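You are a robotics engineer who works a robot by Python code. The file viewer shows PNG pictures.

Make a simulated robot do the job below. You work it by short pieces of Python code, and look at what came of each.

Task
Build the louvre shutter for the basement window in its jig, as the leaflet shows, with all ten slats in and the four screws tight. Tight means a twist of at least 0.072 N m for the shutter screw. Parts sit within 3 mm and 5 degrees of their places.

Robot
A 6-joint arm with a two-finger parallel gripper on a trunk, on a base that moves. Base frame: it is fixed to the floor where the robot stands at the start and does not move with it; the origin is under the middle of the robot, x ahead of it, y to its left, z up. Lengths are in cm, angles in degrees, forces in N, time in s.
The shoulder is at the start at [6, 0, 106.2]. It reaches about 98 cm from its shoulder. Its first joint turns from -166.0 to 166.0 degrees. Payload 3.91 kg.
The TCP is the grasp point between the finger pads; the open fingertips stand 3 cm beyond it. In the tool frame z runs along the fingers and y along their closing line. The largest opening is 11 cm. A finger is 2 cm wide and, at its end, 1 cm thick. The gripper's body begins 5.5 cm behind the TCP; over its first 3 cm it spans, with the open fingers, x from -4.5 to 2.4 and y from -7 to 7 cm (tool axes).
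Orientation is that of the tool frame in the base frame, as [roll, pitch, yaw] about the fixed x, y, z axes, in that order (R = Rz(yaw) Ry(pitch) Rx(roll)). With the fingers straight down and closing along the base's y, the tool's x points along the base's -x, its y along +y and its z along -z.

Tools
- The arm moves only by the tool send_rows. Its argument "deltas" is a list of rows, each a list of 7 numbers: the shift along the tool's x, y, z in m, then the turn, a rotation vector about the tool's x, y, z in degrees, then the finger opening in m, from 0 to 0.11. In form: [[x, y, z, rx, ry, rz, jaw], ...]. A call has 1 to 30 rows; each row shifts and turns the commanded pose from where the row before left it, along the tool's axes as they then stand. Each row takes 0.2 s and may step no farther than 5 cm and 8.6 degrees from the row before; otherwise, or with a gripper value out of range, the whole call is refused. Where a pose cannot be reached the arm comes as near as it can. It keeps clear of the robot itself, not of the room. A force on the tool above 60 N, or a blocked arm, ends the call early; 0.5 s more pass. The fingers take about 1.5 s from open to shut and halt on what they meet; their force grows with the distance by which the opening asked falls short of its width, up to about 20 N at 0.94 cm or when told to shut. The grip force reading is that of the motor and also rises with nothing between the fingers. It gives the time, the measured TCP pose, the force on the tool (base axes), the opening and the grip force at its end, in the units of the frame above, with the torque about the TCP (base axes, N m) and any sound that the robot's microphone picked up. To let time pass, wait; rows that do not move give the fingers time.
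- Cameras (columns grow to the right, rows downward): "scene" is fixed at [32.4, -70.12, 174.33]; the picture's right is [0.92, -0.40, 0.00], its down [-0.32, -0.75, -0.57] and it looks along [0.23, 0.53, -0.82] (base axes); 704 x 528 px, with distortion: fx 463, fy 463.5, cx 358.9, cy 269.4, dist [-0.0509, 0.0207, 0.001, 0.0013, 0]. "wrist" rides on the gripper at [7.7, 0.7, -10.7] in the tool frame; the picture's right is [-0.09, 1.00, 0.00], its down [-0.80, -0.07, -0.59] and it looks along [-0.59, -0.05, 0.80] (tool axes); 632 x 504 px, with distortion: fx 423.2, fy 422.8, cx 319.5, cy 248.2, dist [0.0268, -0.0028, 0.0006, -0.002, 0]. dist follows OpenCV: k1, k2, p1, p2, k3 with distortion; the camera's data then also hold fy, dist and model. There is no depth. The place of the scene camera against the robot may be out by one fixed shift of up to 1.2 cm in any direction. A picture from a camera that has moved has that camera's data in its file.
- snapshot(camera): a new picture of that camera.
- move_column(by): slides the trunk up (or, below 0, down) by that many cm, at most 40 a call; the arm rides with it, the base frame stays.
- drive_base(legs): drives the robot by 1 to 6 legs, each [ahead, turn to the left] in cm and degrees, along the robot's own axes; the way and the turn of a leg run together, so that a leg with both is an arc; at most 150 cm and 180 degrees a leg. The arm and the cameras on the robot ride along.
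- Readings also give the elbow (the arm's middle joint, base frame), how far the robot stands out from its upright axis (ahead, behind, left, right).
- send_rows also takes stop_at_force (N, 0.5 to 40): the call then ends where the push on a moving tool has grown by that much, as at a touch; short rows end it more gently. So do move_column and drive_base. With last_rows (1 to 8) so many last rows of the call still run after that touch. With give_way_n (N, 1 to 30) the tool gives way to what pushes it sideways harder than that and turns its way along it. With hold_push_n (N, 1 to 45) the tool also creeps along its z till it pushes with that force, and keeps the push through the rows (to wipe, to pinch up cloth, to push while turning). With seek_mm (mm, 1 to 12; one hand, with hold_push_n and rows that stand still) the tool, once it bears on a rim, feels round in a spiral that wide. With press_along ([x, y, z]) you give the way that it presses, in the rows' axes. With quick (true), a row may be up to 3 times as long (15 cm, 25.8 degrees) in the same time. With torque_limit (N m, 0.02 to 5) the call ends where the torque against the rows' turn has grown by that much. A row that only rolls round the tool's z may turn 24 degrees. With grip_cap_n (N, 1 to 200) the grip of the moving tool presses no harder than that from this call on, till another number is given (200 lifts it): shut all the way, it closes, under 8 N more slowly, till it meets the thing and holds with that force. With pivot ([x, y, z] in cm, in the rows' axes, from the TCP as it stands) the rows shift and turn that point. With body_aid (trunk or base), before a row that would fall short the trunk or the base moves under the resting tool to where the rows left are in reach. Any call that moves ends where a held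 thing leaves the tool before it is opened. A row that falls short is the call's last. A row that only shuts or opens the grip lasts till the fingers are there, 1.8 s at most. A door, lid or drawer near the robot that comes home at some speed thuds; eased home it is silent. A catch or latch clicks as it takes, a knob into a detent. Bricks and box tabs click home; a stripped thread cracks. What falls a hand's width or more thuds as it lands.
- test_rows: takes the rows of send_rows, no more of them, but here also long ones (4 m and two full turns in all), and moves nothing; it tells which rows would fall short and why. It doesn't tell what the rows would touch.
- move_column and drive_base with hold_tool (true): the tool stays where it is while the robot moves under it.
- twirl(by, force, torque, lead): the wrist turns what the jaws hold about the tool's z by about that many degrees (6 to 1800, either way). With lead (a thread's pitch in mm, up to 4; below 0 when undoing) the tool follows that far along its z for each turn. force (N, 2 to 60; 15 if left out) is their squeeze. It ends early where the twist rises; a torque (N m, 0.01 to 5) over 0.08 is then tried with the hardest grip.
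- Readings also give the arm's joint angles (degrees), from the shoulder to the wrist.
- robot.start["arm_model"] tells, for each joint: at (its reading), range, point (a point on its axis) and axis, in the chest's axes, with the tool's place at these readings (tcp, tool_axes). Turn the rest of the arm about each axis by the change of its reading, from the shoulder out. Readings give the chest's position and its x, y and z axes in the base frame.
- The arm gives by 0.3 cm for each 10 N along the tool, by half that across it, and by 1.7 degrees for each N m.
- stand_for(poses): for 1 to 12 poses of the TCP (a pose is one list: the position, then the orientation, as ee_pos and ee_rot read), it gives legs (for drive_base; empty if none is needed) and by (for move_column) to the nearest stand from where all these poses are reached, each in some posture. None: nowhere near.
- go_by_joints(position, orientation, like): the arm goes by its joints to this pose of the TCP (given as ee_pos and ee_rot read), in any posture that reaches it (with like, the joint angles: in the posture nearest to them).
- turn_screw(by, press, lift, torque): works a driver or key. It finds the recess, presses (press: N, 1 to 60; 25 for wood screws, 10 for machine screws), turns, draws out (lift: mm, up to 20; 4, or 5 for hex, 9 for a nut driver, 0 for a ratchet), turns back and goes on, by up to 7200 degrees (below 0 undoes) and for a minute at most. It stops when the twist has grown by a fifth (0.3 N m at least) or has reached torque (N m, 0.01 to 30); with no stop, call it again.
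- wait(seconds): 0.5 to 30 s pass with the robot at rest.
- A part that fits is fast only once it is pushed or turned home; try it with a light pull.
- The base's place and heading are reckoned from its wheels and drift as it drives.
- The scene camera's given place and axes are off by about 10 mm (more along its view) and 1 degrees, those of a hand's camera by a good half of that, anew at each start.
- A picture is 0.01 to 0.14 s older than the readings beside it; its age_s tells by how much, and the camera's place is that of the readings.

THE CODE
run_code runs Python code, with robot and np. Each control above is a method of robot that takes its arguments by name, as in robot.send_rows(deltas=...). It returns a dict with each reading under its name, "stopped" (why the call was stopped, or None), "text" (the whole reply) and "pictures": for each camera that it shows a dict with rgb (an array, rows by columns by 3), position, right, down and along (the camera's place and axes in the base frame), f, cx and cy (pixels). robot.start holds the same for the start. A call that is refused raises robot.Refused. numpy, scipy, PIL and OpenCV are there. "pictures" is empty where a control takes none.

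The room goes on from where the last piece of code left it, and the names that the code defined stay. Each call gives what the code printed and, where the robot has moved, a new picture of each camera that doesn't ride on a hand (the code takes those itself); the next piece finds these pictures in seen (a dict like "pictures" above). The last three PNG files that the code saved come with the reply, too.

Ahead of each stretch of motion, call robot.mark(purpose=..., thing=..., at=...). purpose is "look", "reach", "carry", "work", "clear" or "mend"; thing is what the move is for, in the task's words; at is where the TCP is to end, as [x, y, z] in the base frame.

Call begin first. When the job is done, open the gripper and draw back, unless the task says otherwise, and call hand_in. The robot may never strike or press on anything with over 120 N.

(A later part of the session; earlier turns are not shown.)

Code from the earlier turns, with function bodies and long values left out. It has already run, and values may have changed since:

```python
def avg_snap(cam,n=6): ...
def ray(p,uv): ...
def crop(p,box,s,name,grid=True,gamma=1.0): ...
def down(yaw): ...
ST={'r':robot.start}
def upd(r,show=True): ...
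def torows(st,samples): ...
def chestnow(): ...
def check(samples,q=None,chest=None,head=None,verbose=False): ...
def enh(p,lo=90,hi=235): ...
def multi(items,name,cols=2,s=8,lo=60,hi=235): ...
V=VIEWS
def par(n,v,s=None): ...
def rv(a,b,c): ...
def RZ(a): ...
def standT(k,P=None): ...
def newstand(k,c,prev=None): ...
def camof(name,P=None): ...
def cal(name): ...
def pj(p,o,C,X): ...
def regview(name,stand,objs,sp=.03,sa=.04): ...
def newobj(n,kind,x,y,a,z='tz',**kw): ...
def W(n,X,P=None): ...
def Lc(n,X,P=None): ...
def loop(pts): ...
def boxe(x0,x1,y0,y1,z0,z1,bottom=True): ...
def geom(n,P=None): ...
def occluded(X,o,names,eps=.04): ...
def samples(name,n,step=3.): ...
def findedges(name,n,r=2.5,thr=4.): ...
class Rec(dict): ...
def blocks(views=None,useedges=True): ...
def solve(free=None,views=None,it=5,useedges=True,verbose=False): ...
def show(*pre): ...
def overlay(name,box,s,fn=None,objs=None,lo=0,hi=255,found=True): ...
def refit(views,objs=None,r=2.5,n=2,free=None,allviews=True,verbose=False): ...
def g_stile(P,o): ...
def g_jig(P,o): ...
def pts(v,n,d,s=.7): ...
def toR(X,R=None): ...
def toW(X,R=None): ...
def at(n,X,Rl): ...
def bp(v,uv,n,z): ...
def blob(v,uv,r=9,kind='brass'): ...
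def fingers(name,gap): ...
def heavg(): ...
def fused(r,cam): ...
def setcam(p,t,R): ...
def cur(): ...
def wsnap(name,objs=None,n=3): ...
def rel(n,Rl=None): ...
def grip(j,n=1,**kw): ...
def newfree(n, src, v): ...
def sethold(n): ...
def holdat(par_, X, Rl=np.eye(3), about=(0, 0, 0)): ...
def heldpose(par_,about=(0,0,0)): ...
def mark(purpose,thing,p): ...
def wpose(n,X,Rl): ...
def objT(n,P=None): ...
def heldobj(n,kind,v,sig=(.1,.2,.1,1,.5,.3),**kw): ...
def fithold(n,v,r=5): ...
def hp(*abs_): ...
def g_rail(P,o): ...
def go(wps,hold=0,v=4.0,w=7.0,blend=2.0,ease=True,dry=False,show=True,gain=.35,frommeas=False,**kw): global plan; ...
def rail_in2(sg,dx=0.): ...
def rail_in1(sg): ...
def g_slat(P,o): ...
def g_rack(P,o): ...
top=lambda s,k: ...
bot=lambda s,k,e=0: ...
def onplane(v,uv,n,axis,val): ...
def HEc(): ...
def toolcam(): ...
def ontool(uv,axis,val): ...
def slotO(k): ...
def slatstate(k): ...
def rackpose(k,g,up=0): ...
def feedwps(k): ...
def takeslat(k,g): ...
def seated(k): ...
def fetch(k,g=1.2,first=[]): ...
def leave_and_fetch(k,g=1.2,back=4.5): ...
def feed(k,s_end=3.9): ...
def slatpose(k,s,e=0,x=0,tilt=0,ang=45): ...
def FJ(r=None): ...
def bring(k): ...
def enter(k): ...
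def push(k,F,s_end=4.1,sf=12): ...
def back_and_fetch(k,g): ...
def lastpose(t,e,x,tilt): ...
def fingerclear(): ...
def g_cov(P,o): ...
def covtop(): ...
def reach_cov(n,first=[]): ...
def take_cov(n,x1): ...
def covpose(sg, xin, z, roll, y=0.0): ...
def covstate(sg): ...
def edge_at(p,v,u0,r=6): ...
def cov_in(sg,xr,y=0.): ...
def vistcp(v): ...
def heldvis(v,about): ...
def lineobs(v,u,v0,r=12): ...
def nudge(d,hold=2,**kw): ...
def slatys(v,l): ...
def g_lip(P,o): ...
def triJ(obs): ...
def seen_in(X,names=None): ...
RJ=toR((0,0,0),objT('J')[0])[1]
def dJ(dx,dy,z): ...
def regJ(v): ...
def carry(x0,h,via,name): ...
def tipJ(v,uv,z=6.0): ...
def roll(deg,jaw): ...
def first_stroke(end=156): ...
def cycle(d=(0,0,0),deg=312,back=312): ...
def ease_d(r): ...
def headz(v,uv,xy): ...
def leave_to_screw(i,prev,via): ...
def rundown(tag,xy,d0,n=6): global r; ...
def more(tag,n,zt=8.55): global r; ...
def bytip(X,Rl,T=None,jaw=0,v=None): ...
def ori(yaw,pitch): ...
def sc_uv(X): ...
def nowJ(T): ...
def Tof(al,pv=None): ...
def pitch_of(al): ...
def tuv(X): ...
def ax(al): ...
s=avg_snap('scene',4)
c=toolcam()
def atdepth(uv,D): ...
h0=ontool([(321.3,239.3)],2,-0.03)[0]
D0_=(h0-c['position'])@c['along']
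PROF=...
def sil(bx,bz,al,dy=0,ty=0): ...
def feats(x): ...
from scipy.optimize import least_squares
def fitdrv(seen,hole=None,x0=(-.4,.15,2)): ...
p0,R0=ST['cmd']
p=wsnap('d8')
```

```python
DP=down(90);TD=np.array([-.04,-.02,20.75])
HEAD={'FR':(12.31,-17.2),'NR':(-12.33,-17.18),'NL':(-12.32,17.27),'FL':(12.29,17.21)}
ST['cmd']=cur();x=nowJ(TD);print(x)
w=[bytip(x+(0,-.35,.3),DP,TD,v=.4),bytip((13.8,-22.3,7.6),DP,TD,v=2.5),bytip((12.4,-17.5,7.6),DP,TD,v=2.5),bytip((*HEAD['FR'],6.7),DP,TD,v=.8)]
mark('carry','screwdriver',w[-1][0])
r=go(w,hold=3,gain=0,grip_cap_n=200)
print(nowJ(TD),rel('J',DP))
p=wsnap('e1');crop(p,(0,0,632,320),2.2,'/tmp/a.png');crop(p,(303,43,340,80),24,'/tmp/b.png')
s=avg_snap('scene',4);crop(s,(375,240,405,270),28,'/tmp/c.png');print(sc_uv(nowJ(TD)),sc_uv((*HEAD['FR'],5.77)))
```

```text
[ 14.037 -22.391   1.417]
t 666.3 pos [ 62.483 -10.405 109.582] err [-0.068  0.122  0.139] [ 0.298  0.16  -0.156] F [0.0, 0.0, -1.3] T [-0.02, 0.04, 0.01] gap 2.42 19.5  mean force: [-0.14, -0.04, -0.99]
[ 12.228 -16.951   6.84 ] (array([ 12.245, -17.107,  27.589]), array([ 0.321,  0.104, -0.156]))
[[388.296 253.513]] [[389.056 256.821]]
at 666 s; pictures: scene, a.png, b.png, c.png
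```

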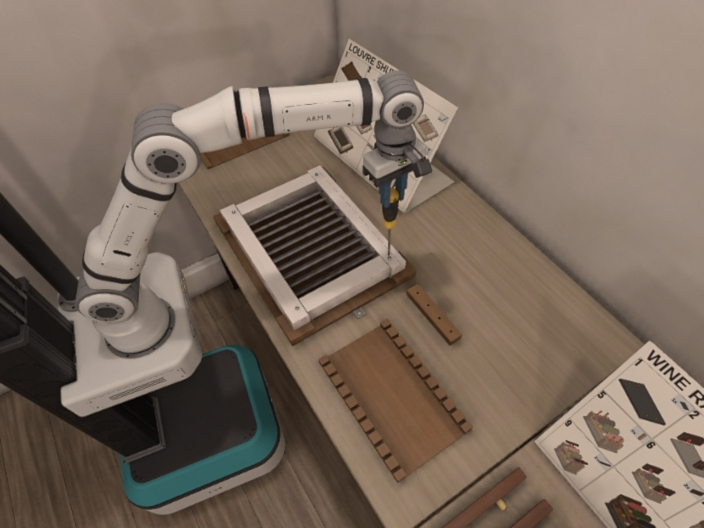

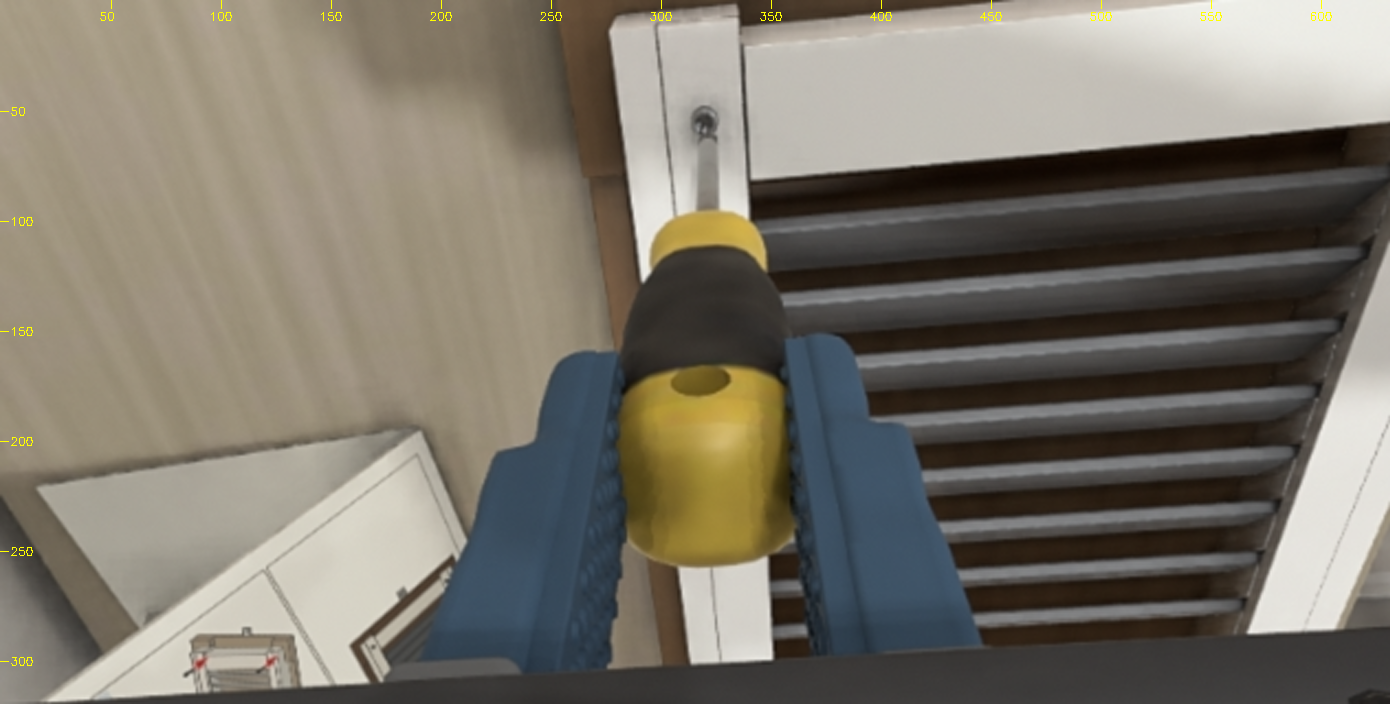

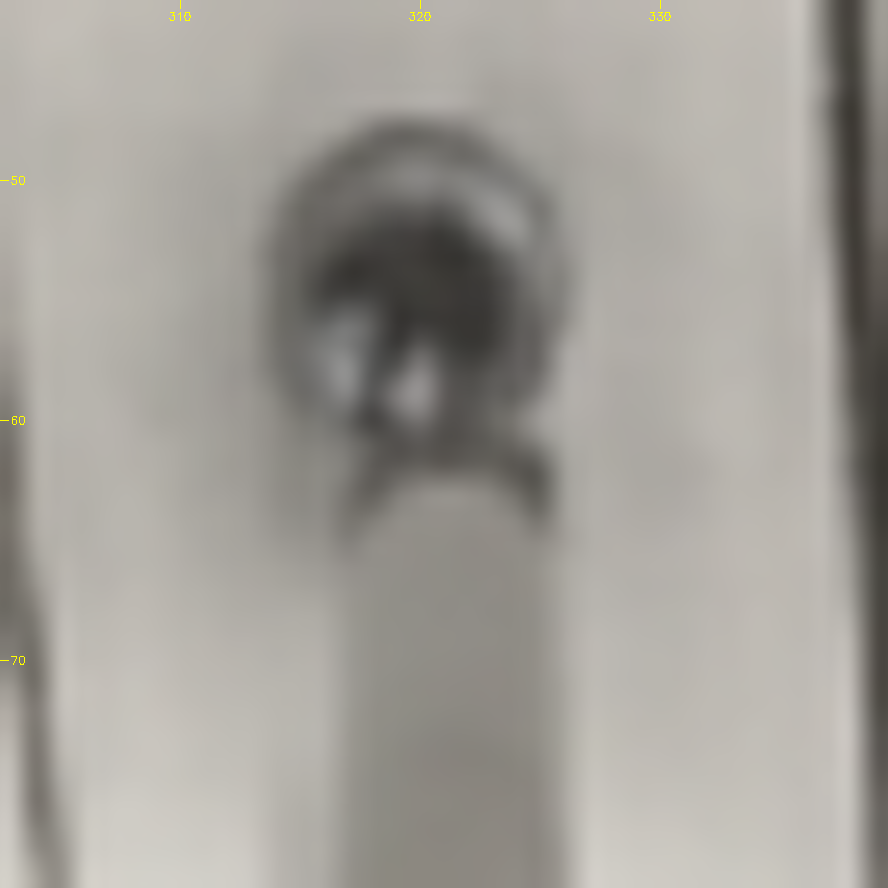

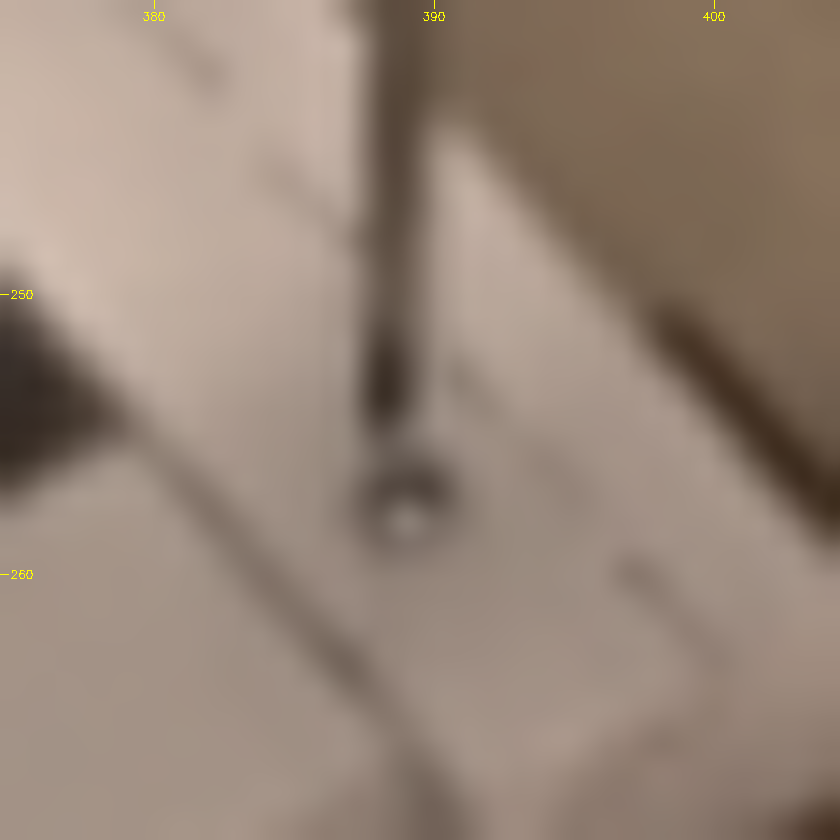

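```python
def aim(uv,zt=6.35):
    t,R=cur();zh=rel('J')[2]-5.77
    h=ontool([uv],2,zh)[0];Hw=t+R@h
    tipw=t+R@TD
    d=Hw-tipw;print('head in tool',h.round(2),'tip->head J',(d@RJ).round(2))
    p0,R0=ST['cmd'];dr=at('J',(0,0,0),DP)[1]@R.T   # take the lean out about the tip
    Rn=dr@R0;tipc=p0+R0@TD
    return (tipc+np.r_[d[:2],zt-nowJ(TD)[2]]-Rn@TD,Rn,0,.25)
wp=aim((319.7,55.4))
mark('work','screw 1',wp[0]-np.array([0,0,.8]))
r=go([wp],ease=False,hold=3,gain=0)
print(nowJ(TD),rel('J',DP))
p=wsnap('e2');crop(p,(303,43,340,80),24,'/tmp/b.png')
zh=rel('J')[2]-5.77;print('aligned head would be at',tuv((TD[0],TD[1],zh)))
```

```text
head in tool [ 0.15 -0.12 21.82] tip->head J [ 0.09 -0.19 -1.07]
t 667.4 pos [ 62.502 -10.458 109.026] err [-0.115  0.131  0.073] [-0.069  0.011 -0.274] F [0.2, -0.7, -0.9] T [0.02, -0.01, 0.02] gap 2.42 19.5  mean force: [-0.45, -0.18, -0.62]
[ 12.304 -17.264   6.284] (array([ 12.255, -17.163,  27.034]), array([-0.388, -0.081, -0.118]))
aligned head would be at [[321.248  60.113]]
at 667 s; pictures: scene, b.png
```

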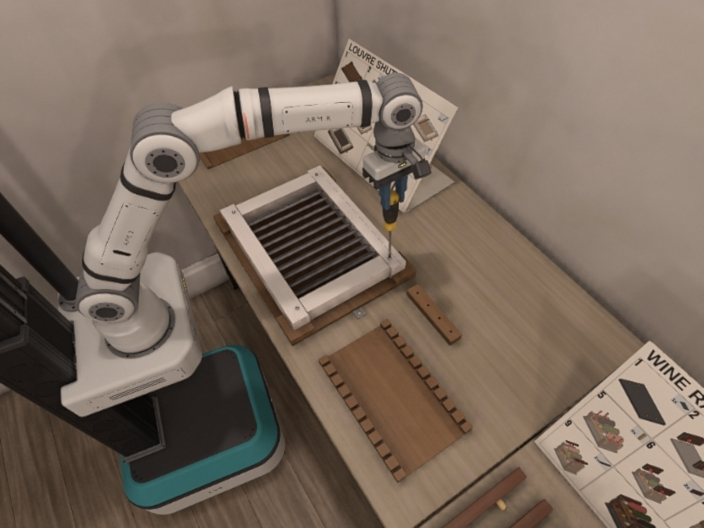

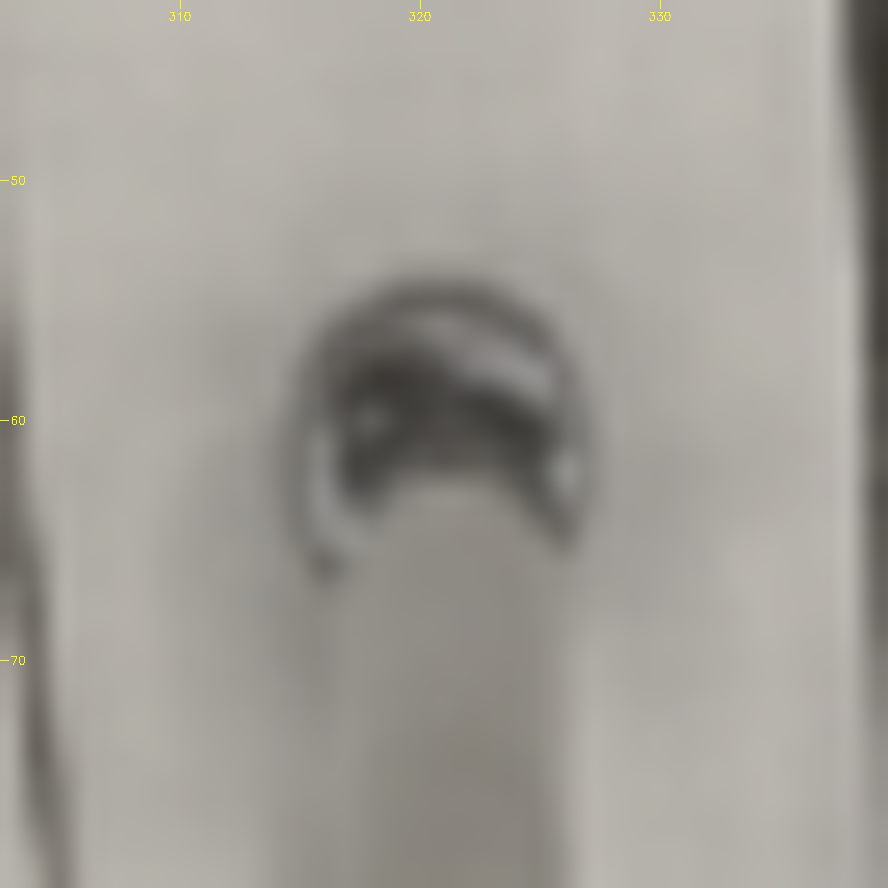

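```python
r=nudge([.02,.09,0],hold=1)
p=wsnap('e3');crop(p,(303,43,340,80),16,'/tmp/a.png')
t0=ST['r']['t']
r=robot.turn_screw(by=720,press=10,lift=4,torque=0.12);upd(r);print(r['t']-t0,r['joint angles'])
ST['cmd']=cur();print(nowJ(TD),rel('J',DP))
p=wsnap('e4');crop(p,(220,30,420,270),4,'/tmp/b.png');crop(p,(303,43,340,80),16,'/tmp/c.png')
```

```text
t 667.9 pos [ 62.56  -10.416 109.018] err [-0.061  0.081  0.065] [-0.062  0.04  -0.256] F [0.5, 0.6, -0.7] T [0.04, 0.02, -0.01] gap 2.42 19.4 
pos [62.4, -10.39, 108.55] rot [-179.5, 0.2, -139.7] F [-0.3, -0.2, 0.9] T [0.05, 0.04, 0.01] gap 2.42 gf 19.5 stop the twist has grown
   > turned: 5.0
   > stopped: the twist has grown
18.600000000000023 [9.7, 29.5, 0.0, 66.0, -0.3, 84.0, -50.0]
[ 12.294 -17.176   5.911] (array([ 12.115, -17.02 ,  26.66 ]), array([ -0.203,  -0.566, -59.983]))
at 687 s; pictures: scene, a.png, b.png, c.png
```

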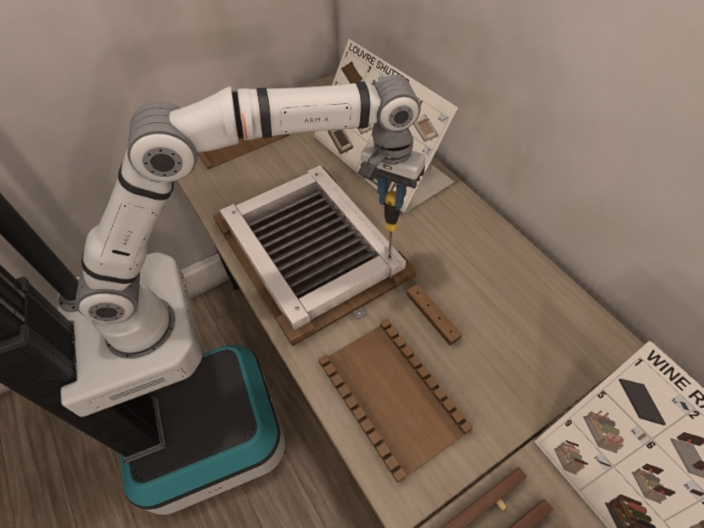

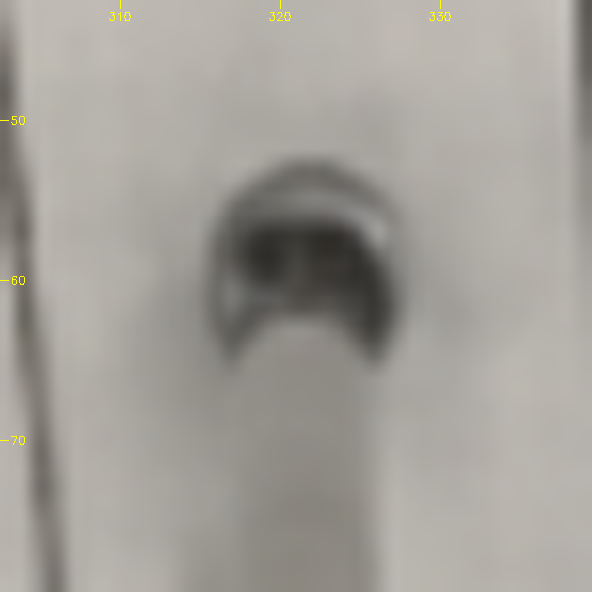

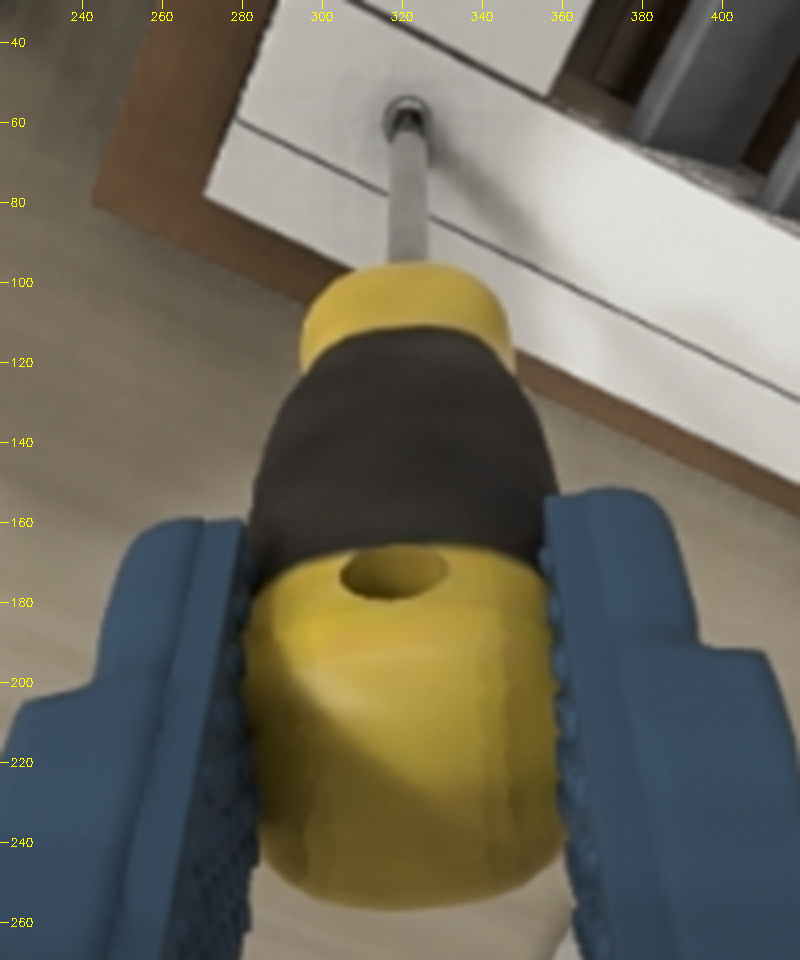

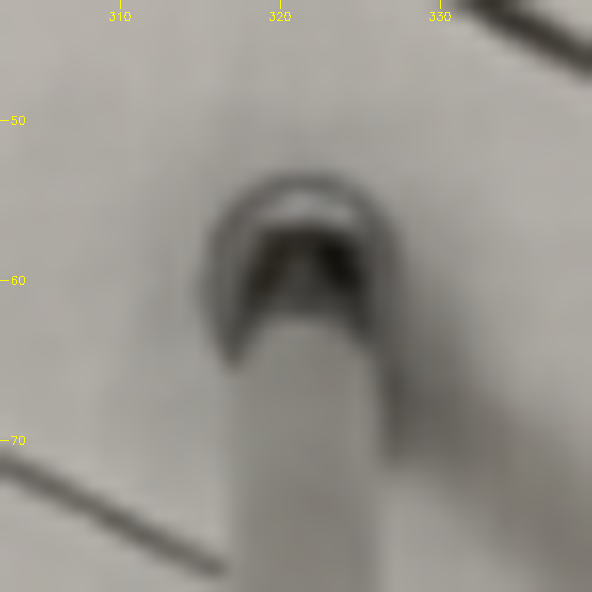

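```python
def rd(r,tag=''):
    upd(r,False);print(tag,r['t'],'z %.2f'%nowJ(TD)[2],'q7',r['joint angles'][6],'F',r.get('mean force',r['contact_force']),'T',r['wrist_torque'],r['stopped'] or '');return r
r=rd(robot.send_rows(deltas=[[0,0,0,0,0,0,0]]*4,hold_push_n=9),'press')
for k in range(10):
    r=rd(robot.send_rows(deltas=[[0,0,0,0,0,1.5,0]]),k)
    if r['wrist_torque'][2]>=.09: break
```

```text
press 687.5 z 5.94 q7 -50.0 F [-0.41, 0.2, 6.96] T [0.03, 0.11, -0.02] 
0 688.0 z 5.90 q7 -48.6 F [-1.8, 0.0, 8.2] T [0.01, 0.13, 0.08] 
1 688.5 z 5.87 q7 -47.2 F [-1.6, -0.7, 8.0] T [0.02, 0.15, 0.12]
at 689 s; pictures: scene
```

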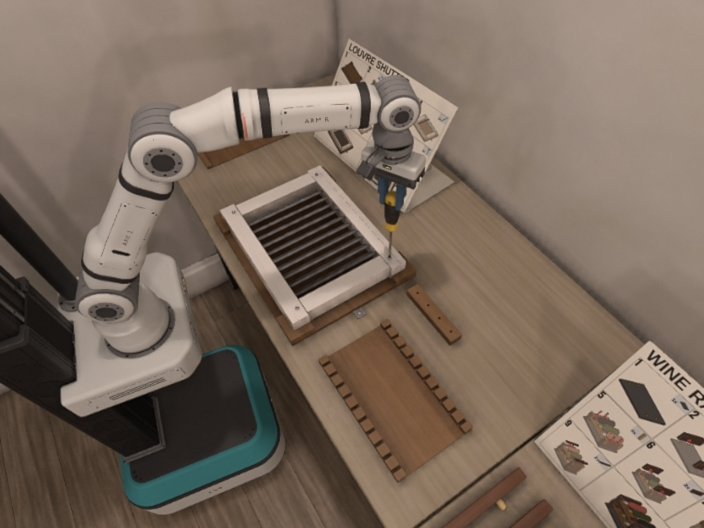

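```python
def heldT(n=6):
    T=[]
    for i in range(n):
        r=robot.wait(seconds=.5);T.append(r['wrist_torque'])
    upd(r,False);T=np.array(T);print('held Tz',T[:,2],'mean %.3f'%T[:,2].mean(),'F',r['mean force'],[l for l in r['text'].split('\n') if 'sound' in l or 'heard' in l]);return T[:,2].mean()
heldT()
p=wsnap('e5');crop(p,(220,30,420,270),4,'/tmp/b.png')
```

```text
held Tz [0.08 0.05 0.09 0.06 0.08 0.09] mean 0.075 F [-0.68, 0.14, 8.66] []
at 692 s; pictures: scene, b.png
```

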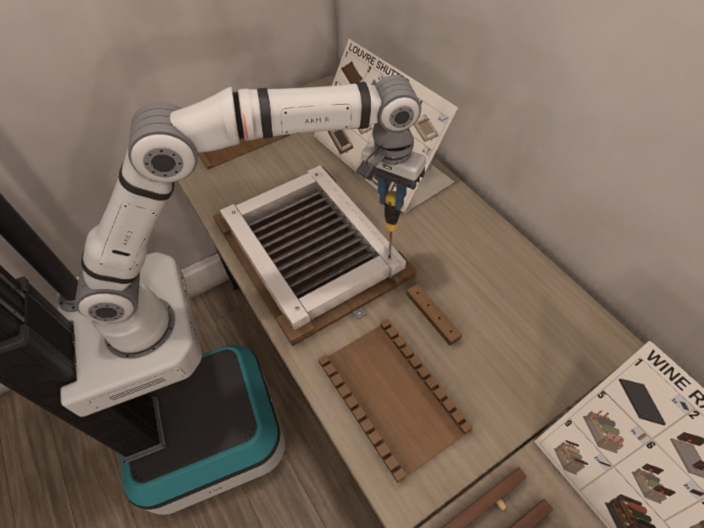

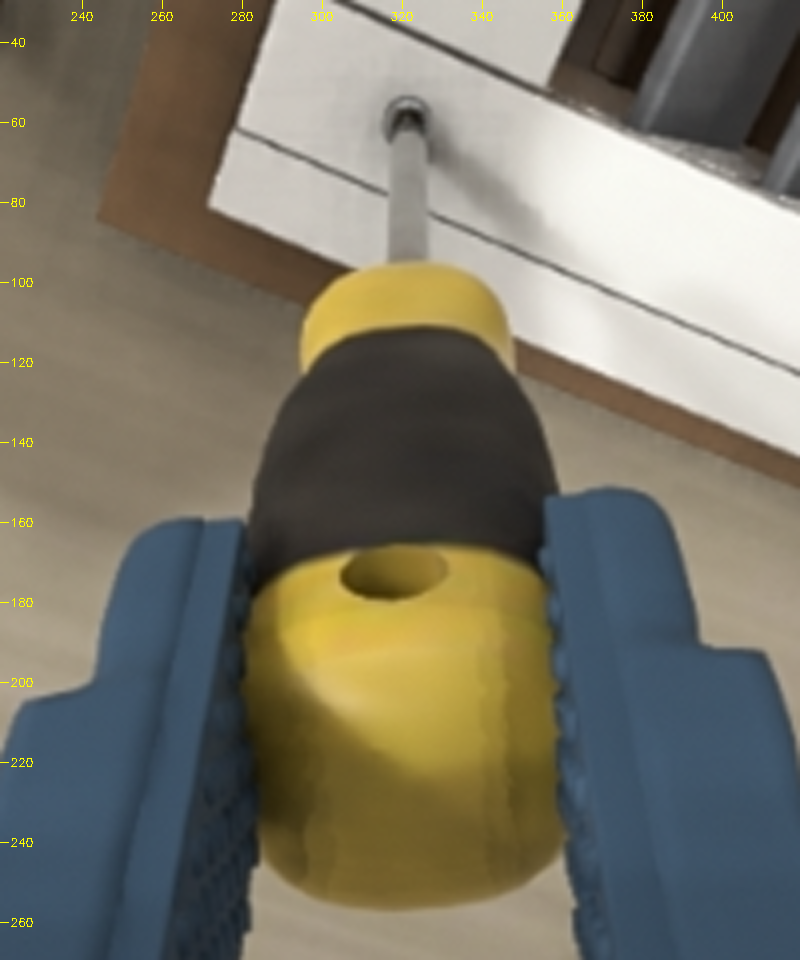

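```python
for k in range(5):
    r=rd(robot.send_rows(deltas=[[0,0,0,0,0,1.5,0]]*2),k)
    m=heldT(3)
    if (3*m+r['wrist_torque'][2])/4>=.108: break
```

```text
0 692.2 z 5.92 q7 -44.4 F [-1.2, -0.1, 8.2] T [0.07, 0.13, 0.12] 
held Tz [0.15 0.11 0.1 ] mean 0.120 F [-0.52, 0.19, 8.31] []
at 694 s; pictures: scene
```

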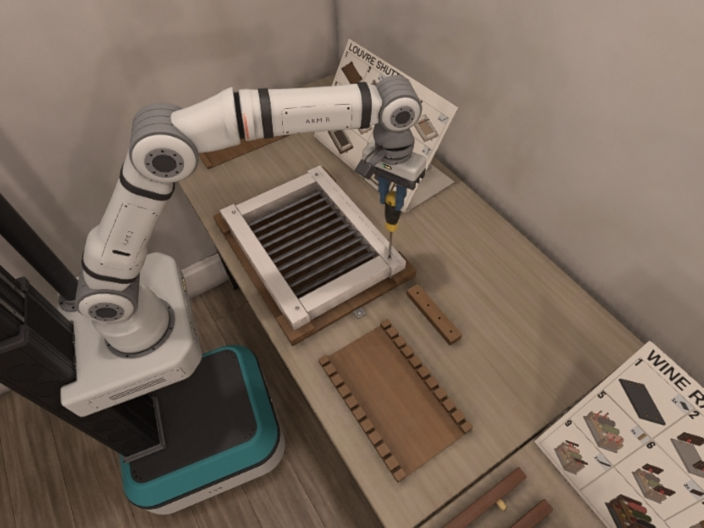

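```python
zh=rel('J')[2]-5.77;print(ontool([(321.3,61.5)],2,zh))
TD=np.array([*ontool([(321.3,61.5)],2,zh)[0][:2],21.15]);print(TD)
YAW={'NR':29,'NL':55,'FL':90}
def to_screw(k,prev):
    global r
    x=nowJ(TD);mark('clear',prev,cur()[0]+np.array([0,0,2]))
    r=upd(robot.send_rows(deltas=[[0,0,-.001,0,0,-5,0],[0,0,-.004,0,0,-1,0],[0,0,-.008,0,0,0,0]]),False)
    print('out',r['contact_force'],r['wrist_torque'],r['finger_gap'])
    ST['cmd']=cur();x=nowJ(TD);Dk=down(YAW[k]);h=np.array(HEAD[k]);u=(h-x[:2])/np.linalg.norm(h-x[:2])
    Rl=objT('J')[0].T@toW(*cur())[1]
    w=[bytip((*(x[:2]+u*1.0),8.0),Rl,TD,v=2),bytip((*(h-u*1.2),8.0),Dk,TD,v=4),bytip((*h,6.45),Dk,TD,v=1.0)]
    mark('carry','screwdriver',w[-1][0])
    r=go(w,hold=3,gain=0)
    print(nowJ(TD),rel('J',Dk),r['joint angles'])
    p=wsnap('f'+k);crop(p,(300,38,344,82),20,'/tmp/b.png');crop(p,(0,0,632,320),2,'/tmp/a.png')
    print('aligned head at',tuv((TD[0],TD[1],rel('J')[2]-5.77)))
to_screw('NR','screw 1')
```

```text
[[-0.048 -0.016 20.899]]
[-0.048 -0.016 21.15 ]
out [-0.6, 0.0, -0.4] [0.0, 0.02, -0.01] 2.42
t 697.6 pos [ 38.325 -14.883 109.761] err [ 0.06  -0.018  0.169] [-0.22   0.062 -0.164] F [-0.5, -0.1, -0.8] T [0.0, -0.02, 0.03] gap 2.42 20.0  mean force: [-0.05, -0.12, -0.84]
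[-12.311 -17.285   6.619] (array([-12.324, -17.218,  27.769]), array([-0.205,  0.1  , -0.164])) [22.6, -3.0, 0.0, 108.1, -0.2, 74.9, -61.7]
aligned head at [[321.322  57.74 ]]
at 698 s; pictures: scene, b.png, a.png
```

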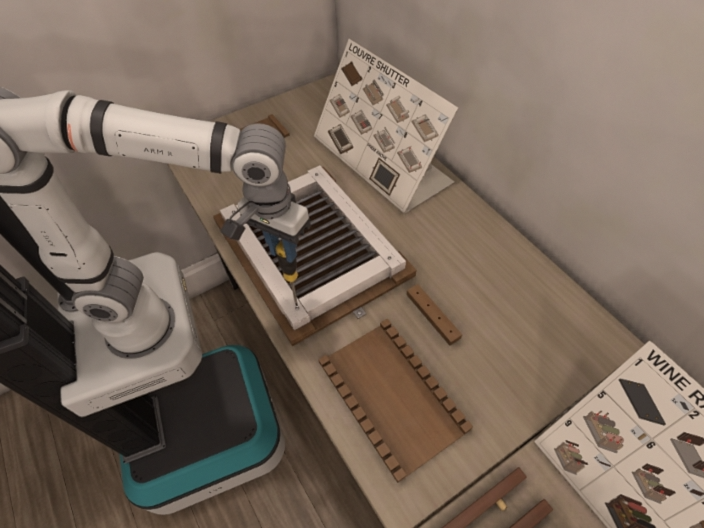

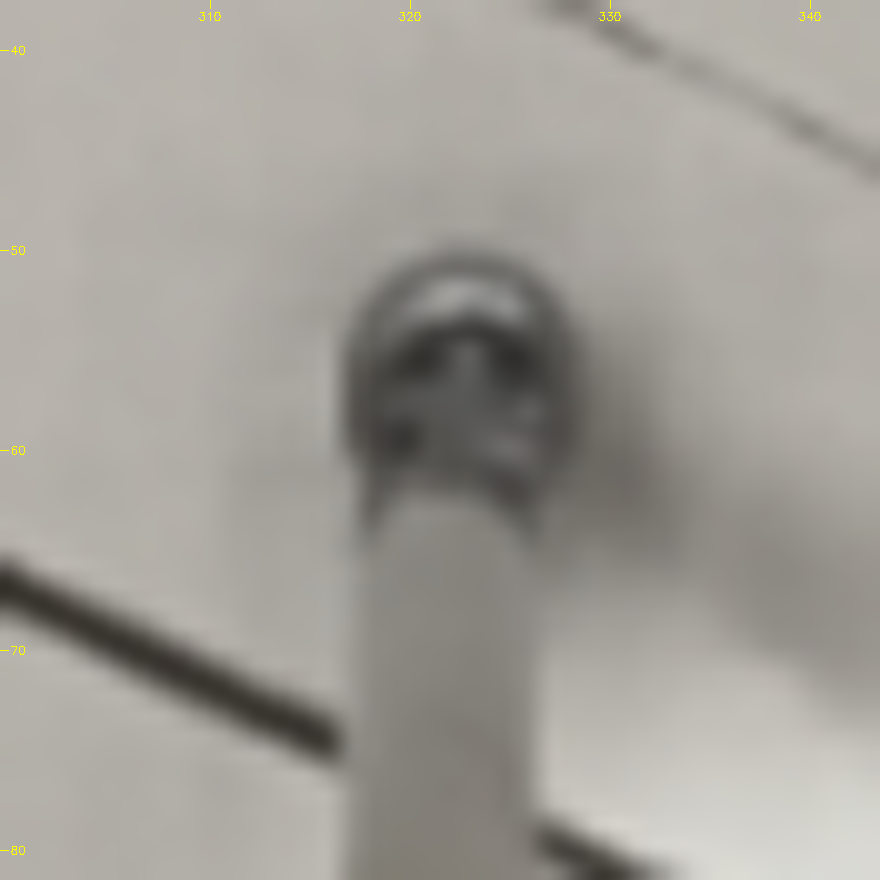

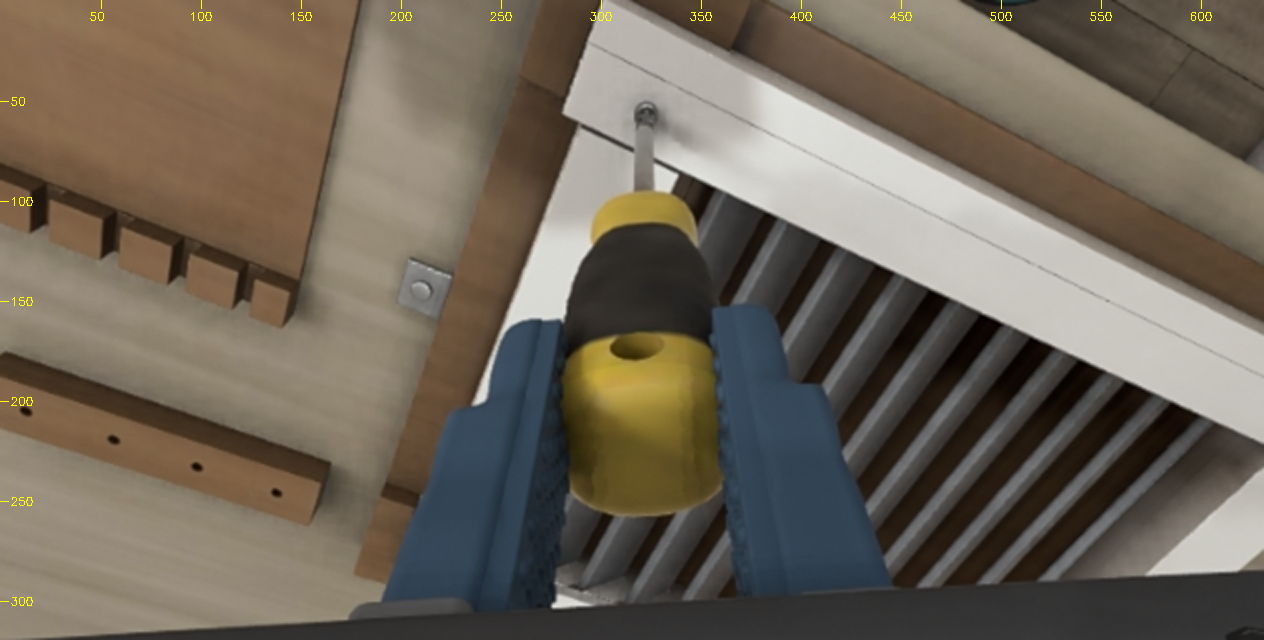

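```python
def set_in(uv,name):
    global r
    t,R=cur();zh=rel('J')[2]-5.77;h=ontool([uv],2,zh)[0];d=h[:2]-TD[:2];gap=nowJ(TD)[2]-5.5
    print('offset',d.round(2),'down',round(gap,2))
    mark('work',name,t-np.array([0,0,gap]))
    a=min(.5,gap-.55)
    rows=[[d[0]/200,d[1]/200,a/200,0,0,0,0]]*2;n=int(np.ceil((gap-a+.1)/.13));rows+=[[0,0,(gap-a+.1)/n/100,0,0,0,0]]*n
    r=rd(robot.send_rows(deltas=[[float(x) for x in w] for w in rows],stop_at_force=4),'in')
set_in((322.5,58.1),'screw 2')
p=wsnap('gNR');crop(p,(300,38,344,82),14,'/tmp/a.png')
r=rd(robot.send_rows(deltas=[[0,0,0,0,0,0,0]]*2+[[0,0,0,0,0,2.5,0]]*28,hold_push_n=9,torque_limit=.1),'turn');print(r['text'])
p=wsnap('hNR');crop(p,(300,38,344,82),14,'/tmp/b.png')
```

```text
offset [-0.03  0.08] down 1.12
in 699.7 z 5.57 q7 -61.4 F [0.7, -0.2, 1.1] T [-0.1, -0.01, -0.02] stopped in row 8: the force on the tool changed by as much as was asked; the commanded pose now lies on the row's line, as far along as the tool got
turn 707.8 z 5.50 q7 7.7 F [-0.3, 0.9, 7.3] T [0.01, 0.05, 0.06] 
t: 707.8
ee_pos: [38.16, -14.84, 108.6]
ee_rot: [180.0, 0.2, 149.6]
contact_force: [-0.3, 0.9, 7.3]
wrist_torque: [0.01, 0.05, 0.06]
finger_gap: 2.42
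finger_force: 19.7
joint angles: [22.6, -3.0, 0.0, 109.7, 0.0, 73.1, 7.7]
elbow: [4.44, -0.74, 135.86]
joints allow a turn about the tool's z of: [160.0, -180.0]
trunk travel left (down, up): [-38.5, 22.5]
robot x, y, heading: [-3.06, -0.0, 0.1]
stands out: [46.4, 26.0, 26.3, 26.3]
chest position: [-3.14, -0.08, 95.95]
chest axes: [[1.0, -0.0004, 0.0002], [0.0004, 1.0, 0.0001], [-0.0002, -0.0001, 1.0]]
at 708 s; pictures: scene, a.png, b.png
```

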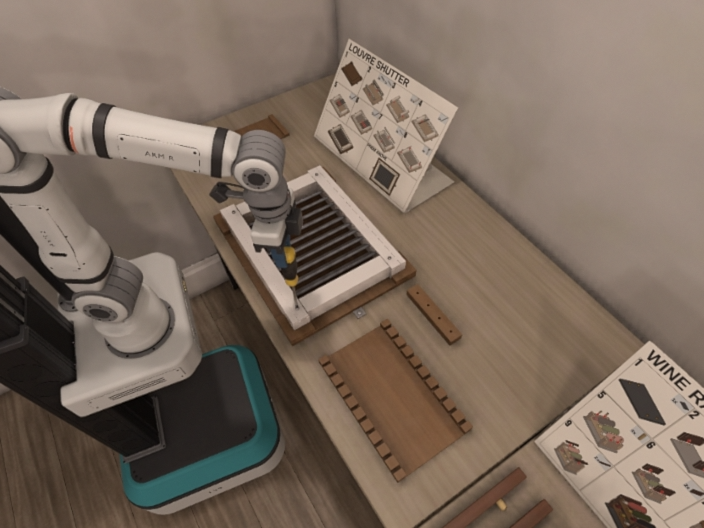

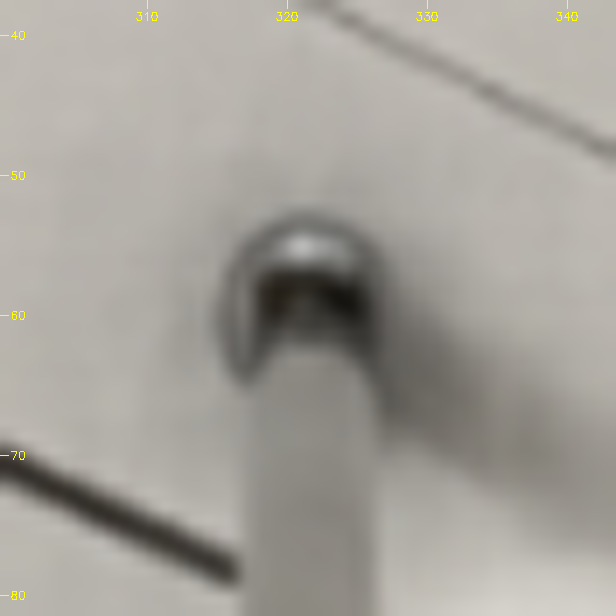

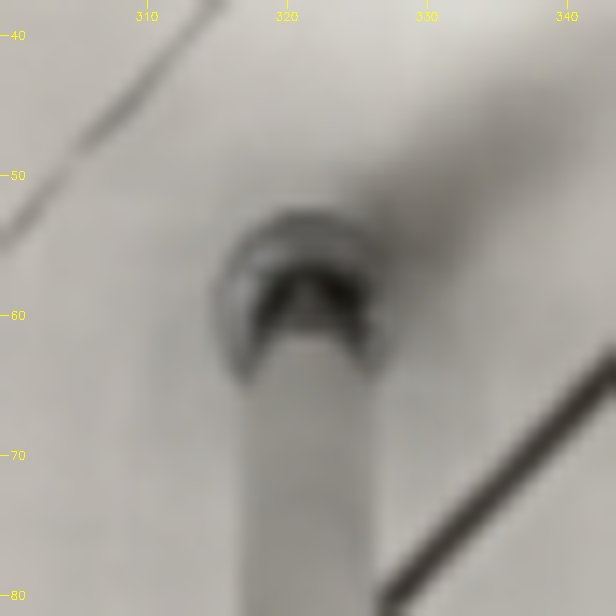

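```python
def tighten(target=.112,first=8,nmax=14):
    global r
    step=first
    for k in range(nmax):
        n=int(np.ceil(step/2.5))
        r=rd(robot.send_rows(deltas=[[0,0,0,0,0,step/n,0]]*n),'+%d'%step)
        T=r['wrist_torque'][2];Fz=r['contact_force'][2]
        if r['stopped'] or Fz<3.5 or Fz>16: print('check push');return
        if T>.07:
            m=(3*heldT(3)+T)/4
            if m>=target: print('held %.3f'%m);return m
            step=3 if m>.09 else 5
        else: step=8 if T>.03 else 14
tighten()
```

```text
+8 708.8 z 5.55 q7 16.1 F [-1.1, 0.0, 9.8] T [0.01, 0.0, 0.11] 
held Tz [0.1  0.11 0.13] mean 0.113 F [-0.31, -0.05, 9.79] []
held 0.113
at 710 s; pictures: scene
```

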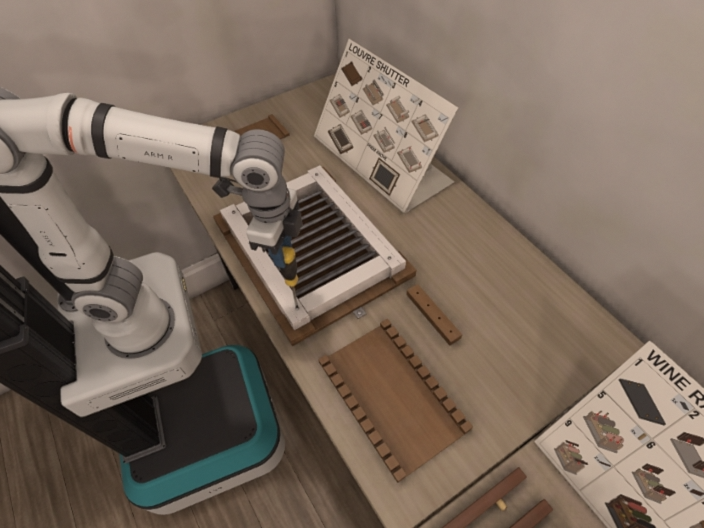

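```python
to_screw('NL','screw 2')
```

```text
out [-0.4, 0.3, -0.8] [0.0, -0.01, 0.01] 2.42
t 715.7 pos [ 32.26   19.029 109.667] err [0.099 0.009 0.075] [0.279 0.214 0.067] F [-0.8, 0.6, -2.0] T [0.04, 0.02, 0.0] gap 2.42 19.8  mean force: [0.21, 0.02, -1.16]
[-12.28   17.377   6.525] (array([-12.262,  17.232,  27.675]), array([0.313, 0.161, 0.067])) [-32.8, -7.9, 0.0, 112.9, 0.4, 74.9, -32.8]
aligned head at [[321.32   58.053]]
at 716 s; pictures: scene, b.png, a.png
```

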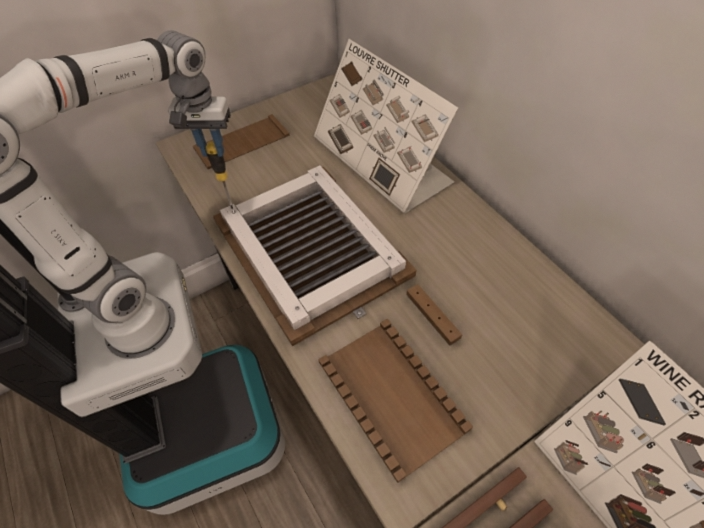

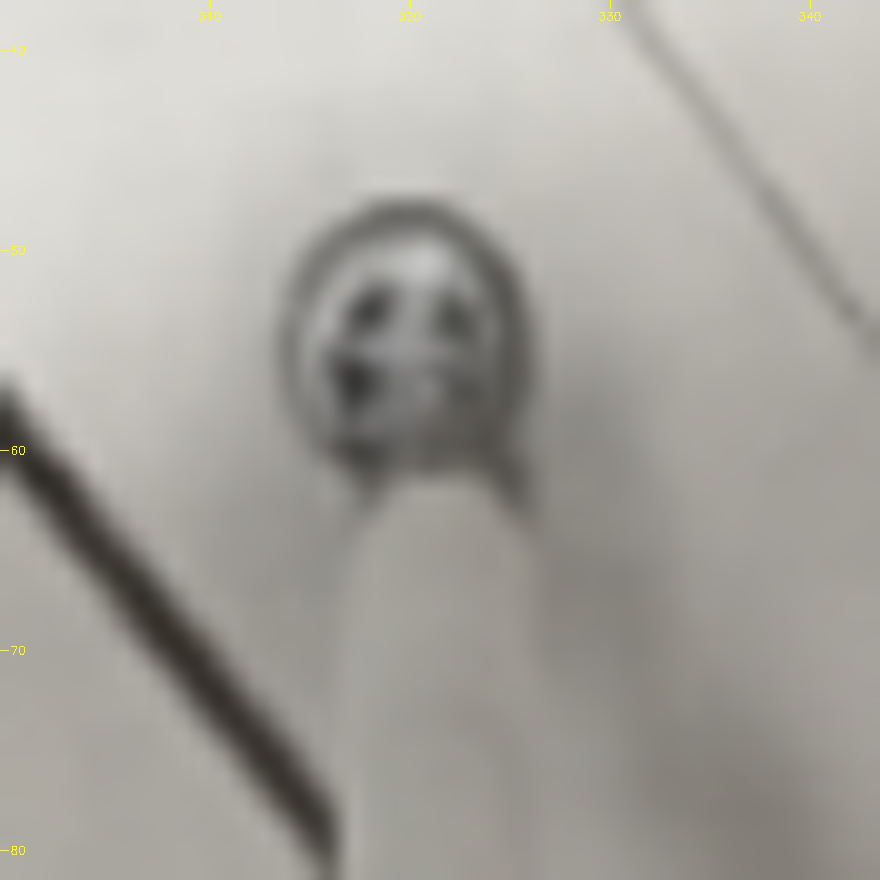

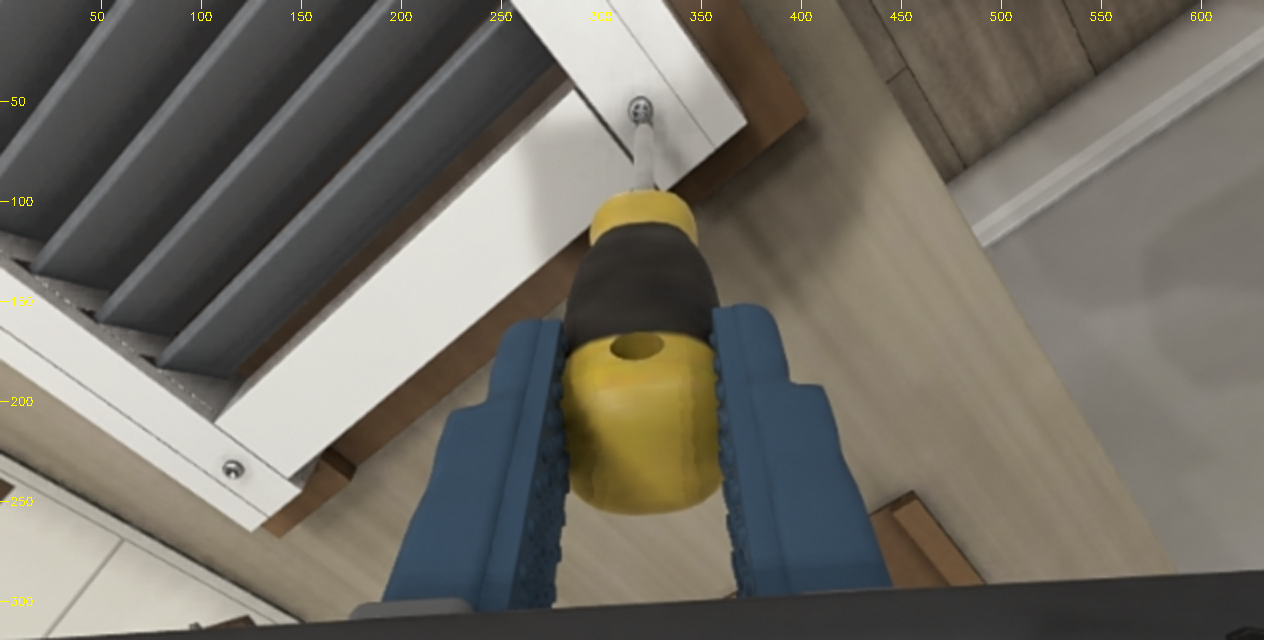

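```python
TD[0]=0.02
set_in((319.8,55.4),'screw 3')
p=wsnap('gNL');crop(p,(300,38,344,82),14,'/tmp/a.png')
r=rd(robot.send_rows(deltas=[[0,0,0,0,0,0,0]]*2+[[0,0,0,0,0,2.5,0]]*28,hold_push_n=9,torque_limit=.09),'turn')
p=wsnap('hNL');crop(p,(300,38,344,82),14,'/tmp/b.png')
```

```text
offset [ 0.12 -0.09] down 1.02
in 717.9 z 5.64 q7 -32.4 F [-0.9, -0.3, 0.7] T [0.05, 0.03, 0.0] stopped in row 7: the force on the tool changed by as much as was asked; the commanded pose now lies on the row's line, as far along as the tool got
turn 725.6 z 5.51 q7 37.4 F [-0.7, 0.3, 7.8] T [0.06, -0.04, 0.09]
at 726 s; pictures: scene, a.png, b.png
```

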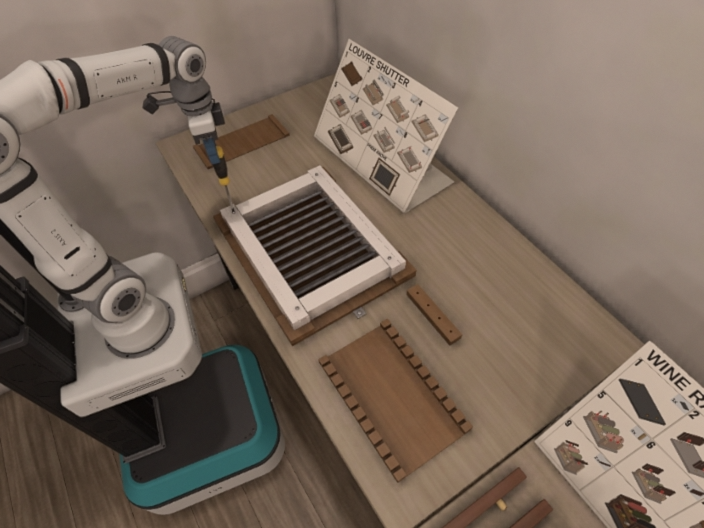

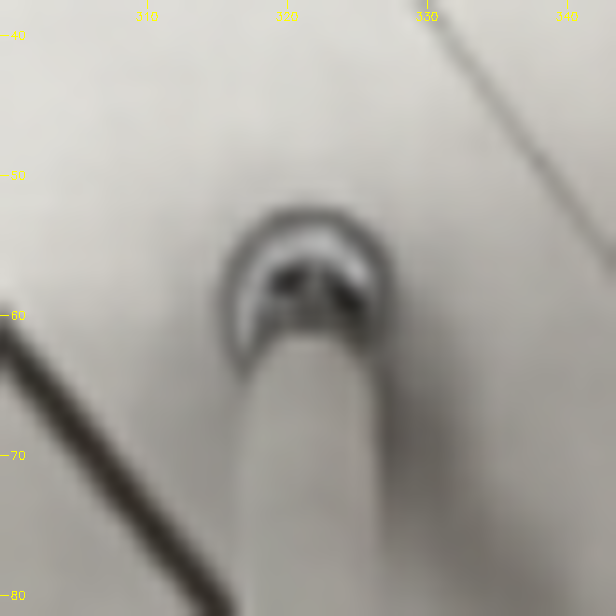

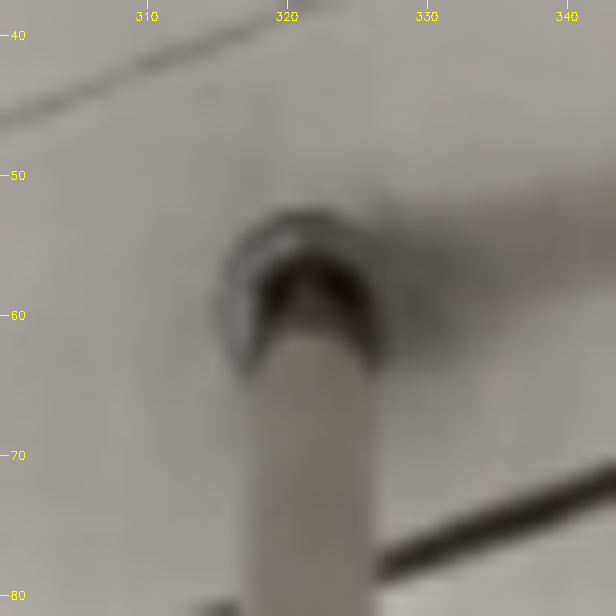

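```python
tighten(first=6)
```

```text
+6 726.5 z 5.48 q7 43.6 F [-0.5, 0.5, 8.2] T [0.04, 0.0, 0.09] 
held Tz [0.06 0.06 0.07] mean 0.063 F [-0.08, 0.15, 8.29] []
+5 728.7 z 5.47 q7 48.6 F [-0.4, 0.3, 6.7] T [0.0, 0.0, 0.09] 
held Tz [0.09 0.08 0.1 ] mean 0.090 F [0.03, 0.13, 7.66] []
+5 731.1 z 5.53 q7 53.5 F [-0.1, 0.0, 7.7] T [0.02, 0.08, 0.07] 
+8 732.1 z 5.50 q7 60.9 F [0.0, 0.9, 8.8] T [0.12, 0.0, 0.1] 
held Tz [0.05 0.09 0.07] mean 0.070 F [-0.25, 0.47, 7.85] []
+5 734.4 z 5.48 q7 66.0 F [0.3, 0.6, 6.9] T [0.07, 0.03, 0.1] 
held Tz [0.11 0.07 0.07] mean 0.083 F [0.16, 0.13, 8.07] []
+5 736.7 z 5.47 q7 71.3 F [0.5, 0.9, 8.5] T [0.07, -0.05, 0.07] 
+8 737.9 z 5.49 q7 79.6 F [-0.6, -0.3, 7.6] T [-0.03, 0.01, 0.04] 
+8 738.9 z 5.50 q7 86.5 F [-0.4, 0.7, 7.6] T [0.15, 0.12, 0.1] 
held Tz [0.11 0.1  0.08] mean 0.097 F [-0.45, 1.08, 8.08] []
+3 741.2 z 5.54 q7 90.1 F [-0.2, -0.3, 9.0] T [0.02, 0.04, 0.12] 
held Tz [0.12 0.1  0.09] mean 0.103 F [-0.33, 0.21, 7.8] []
+3 743.4 z 5.53 q7 92.9 F [-0.6, 0.9, 8.3] T [0.08, 0.04, 0.12] 
held Tz [0.12 0.11 0.15] mean 0.127 F [-0.5, 0.01, 8.19] []
held 0.125
at 745 s; pictures: scene
```

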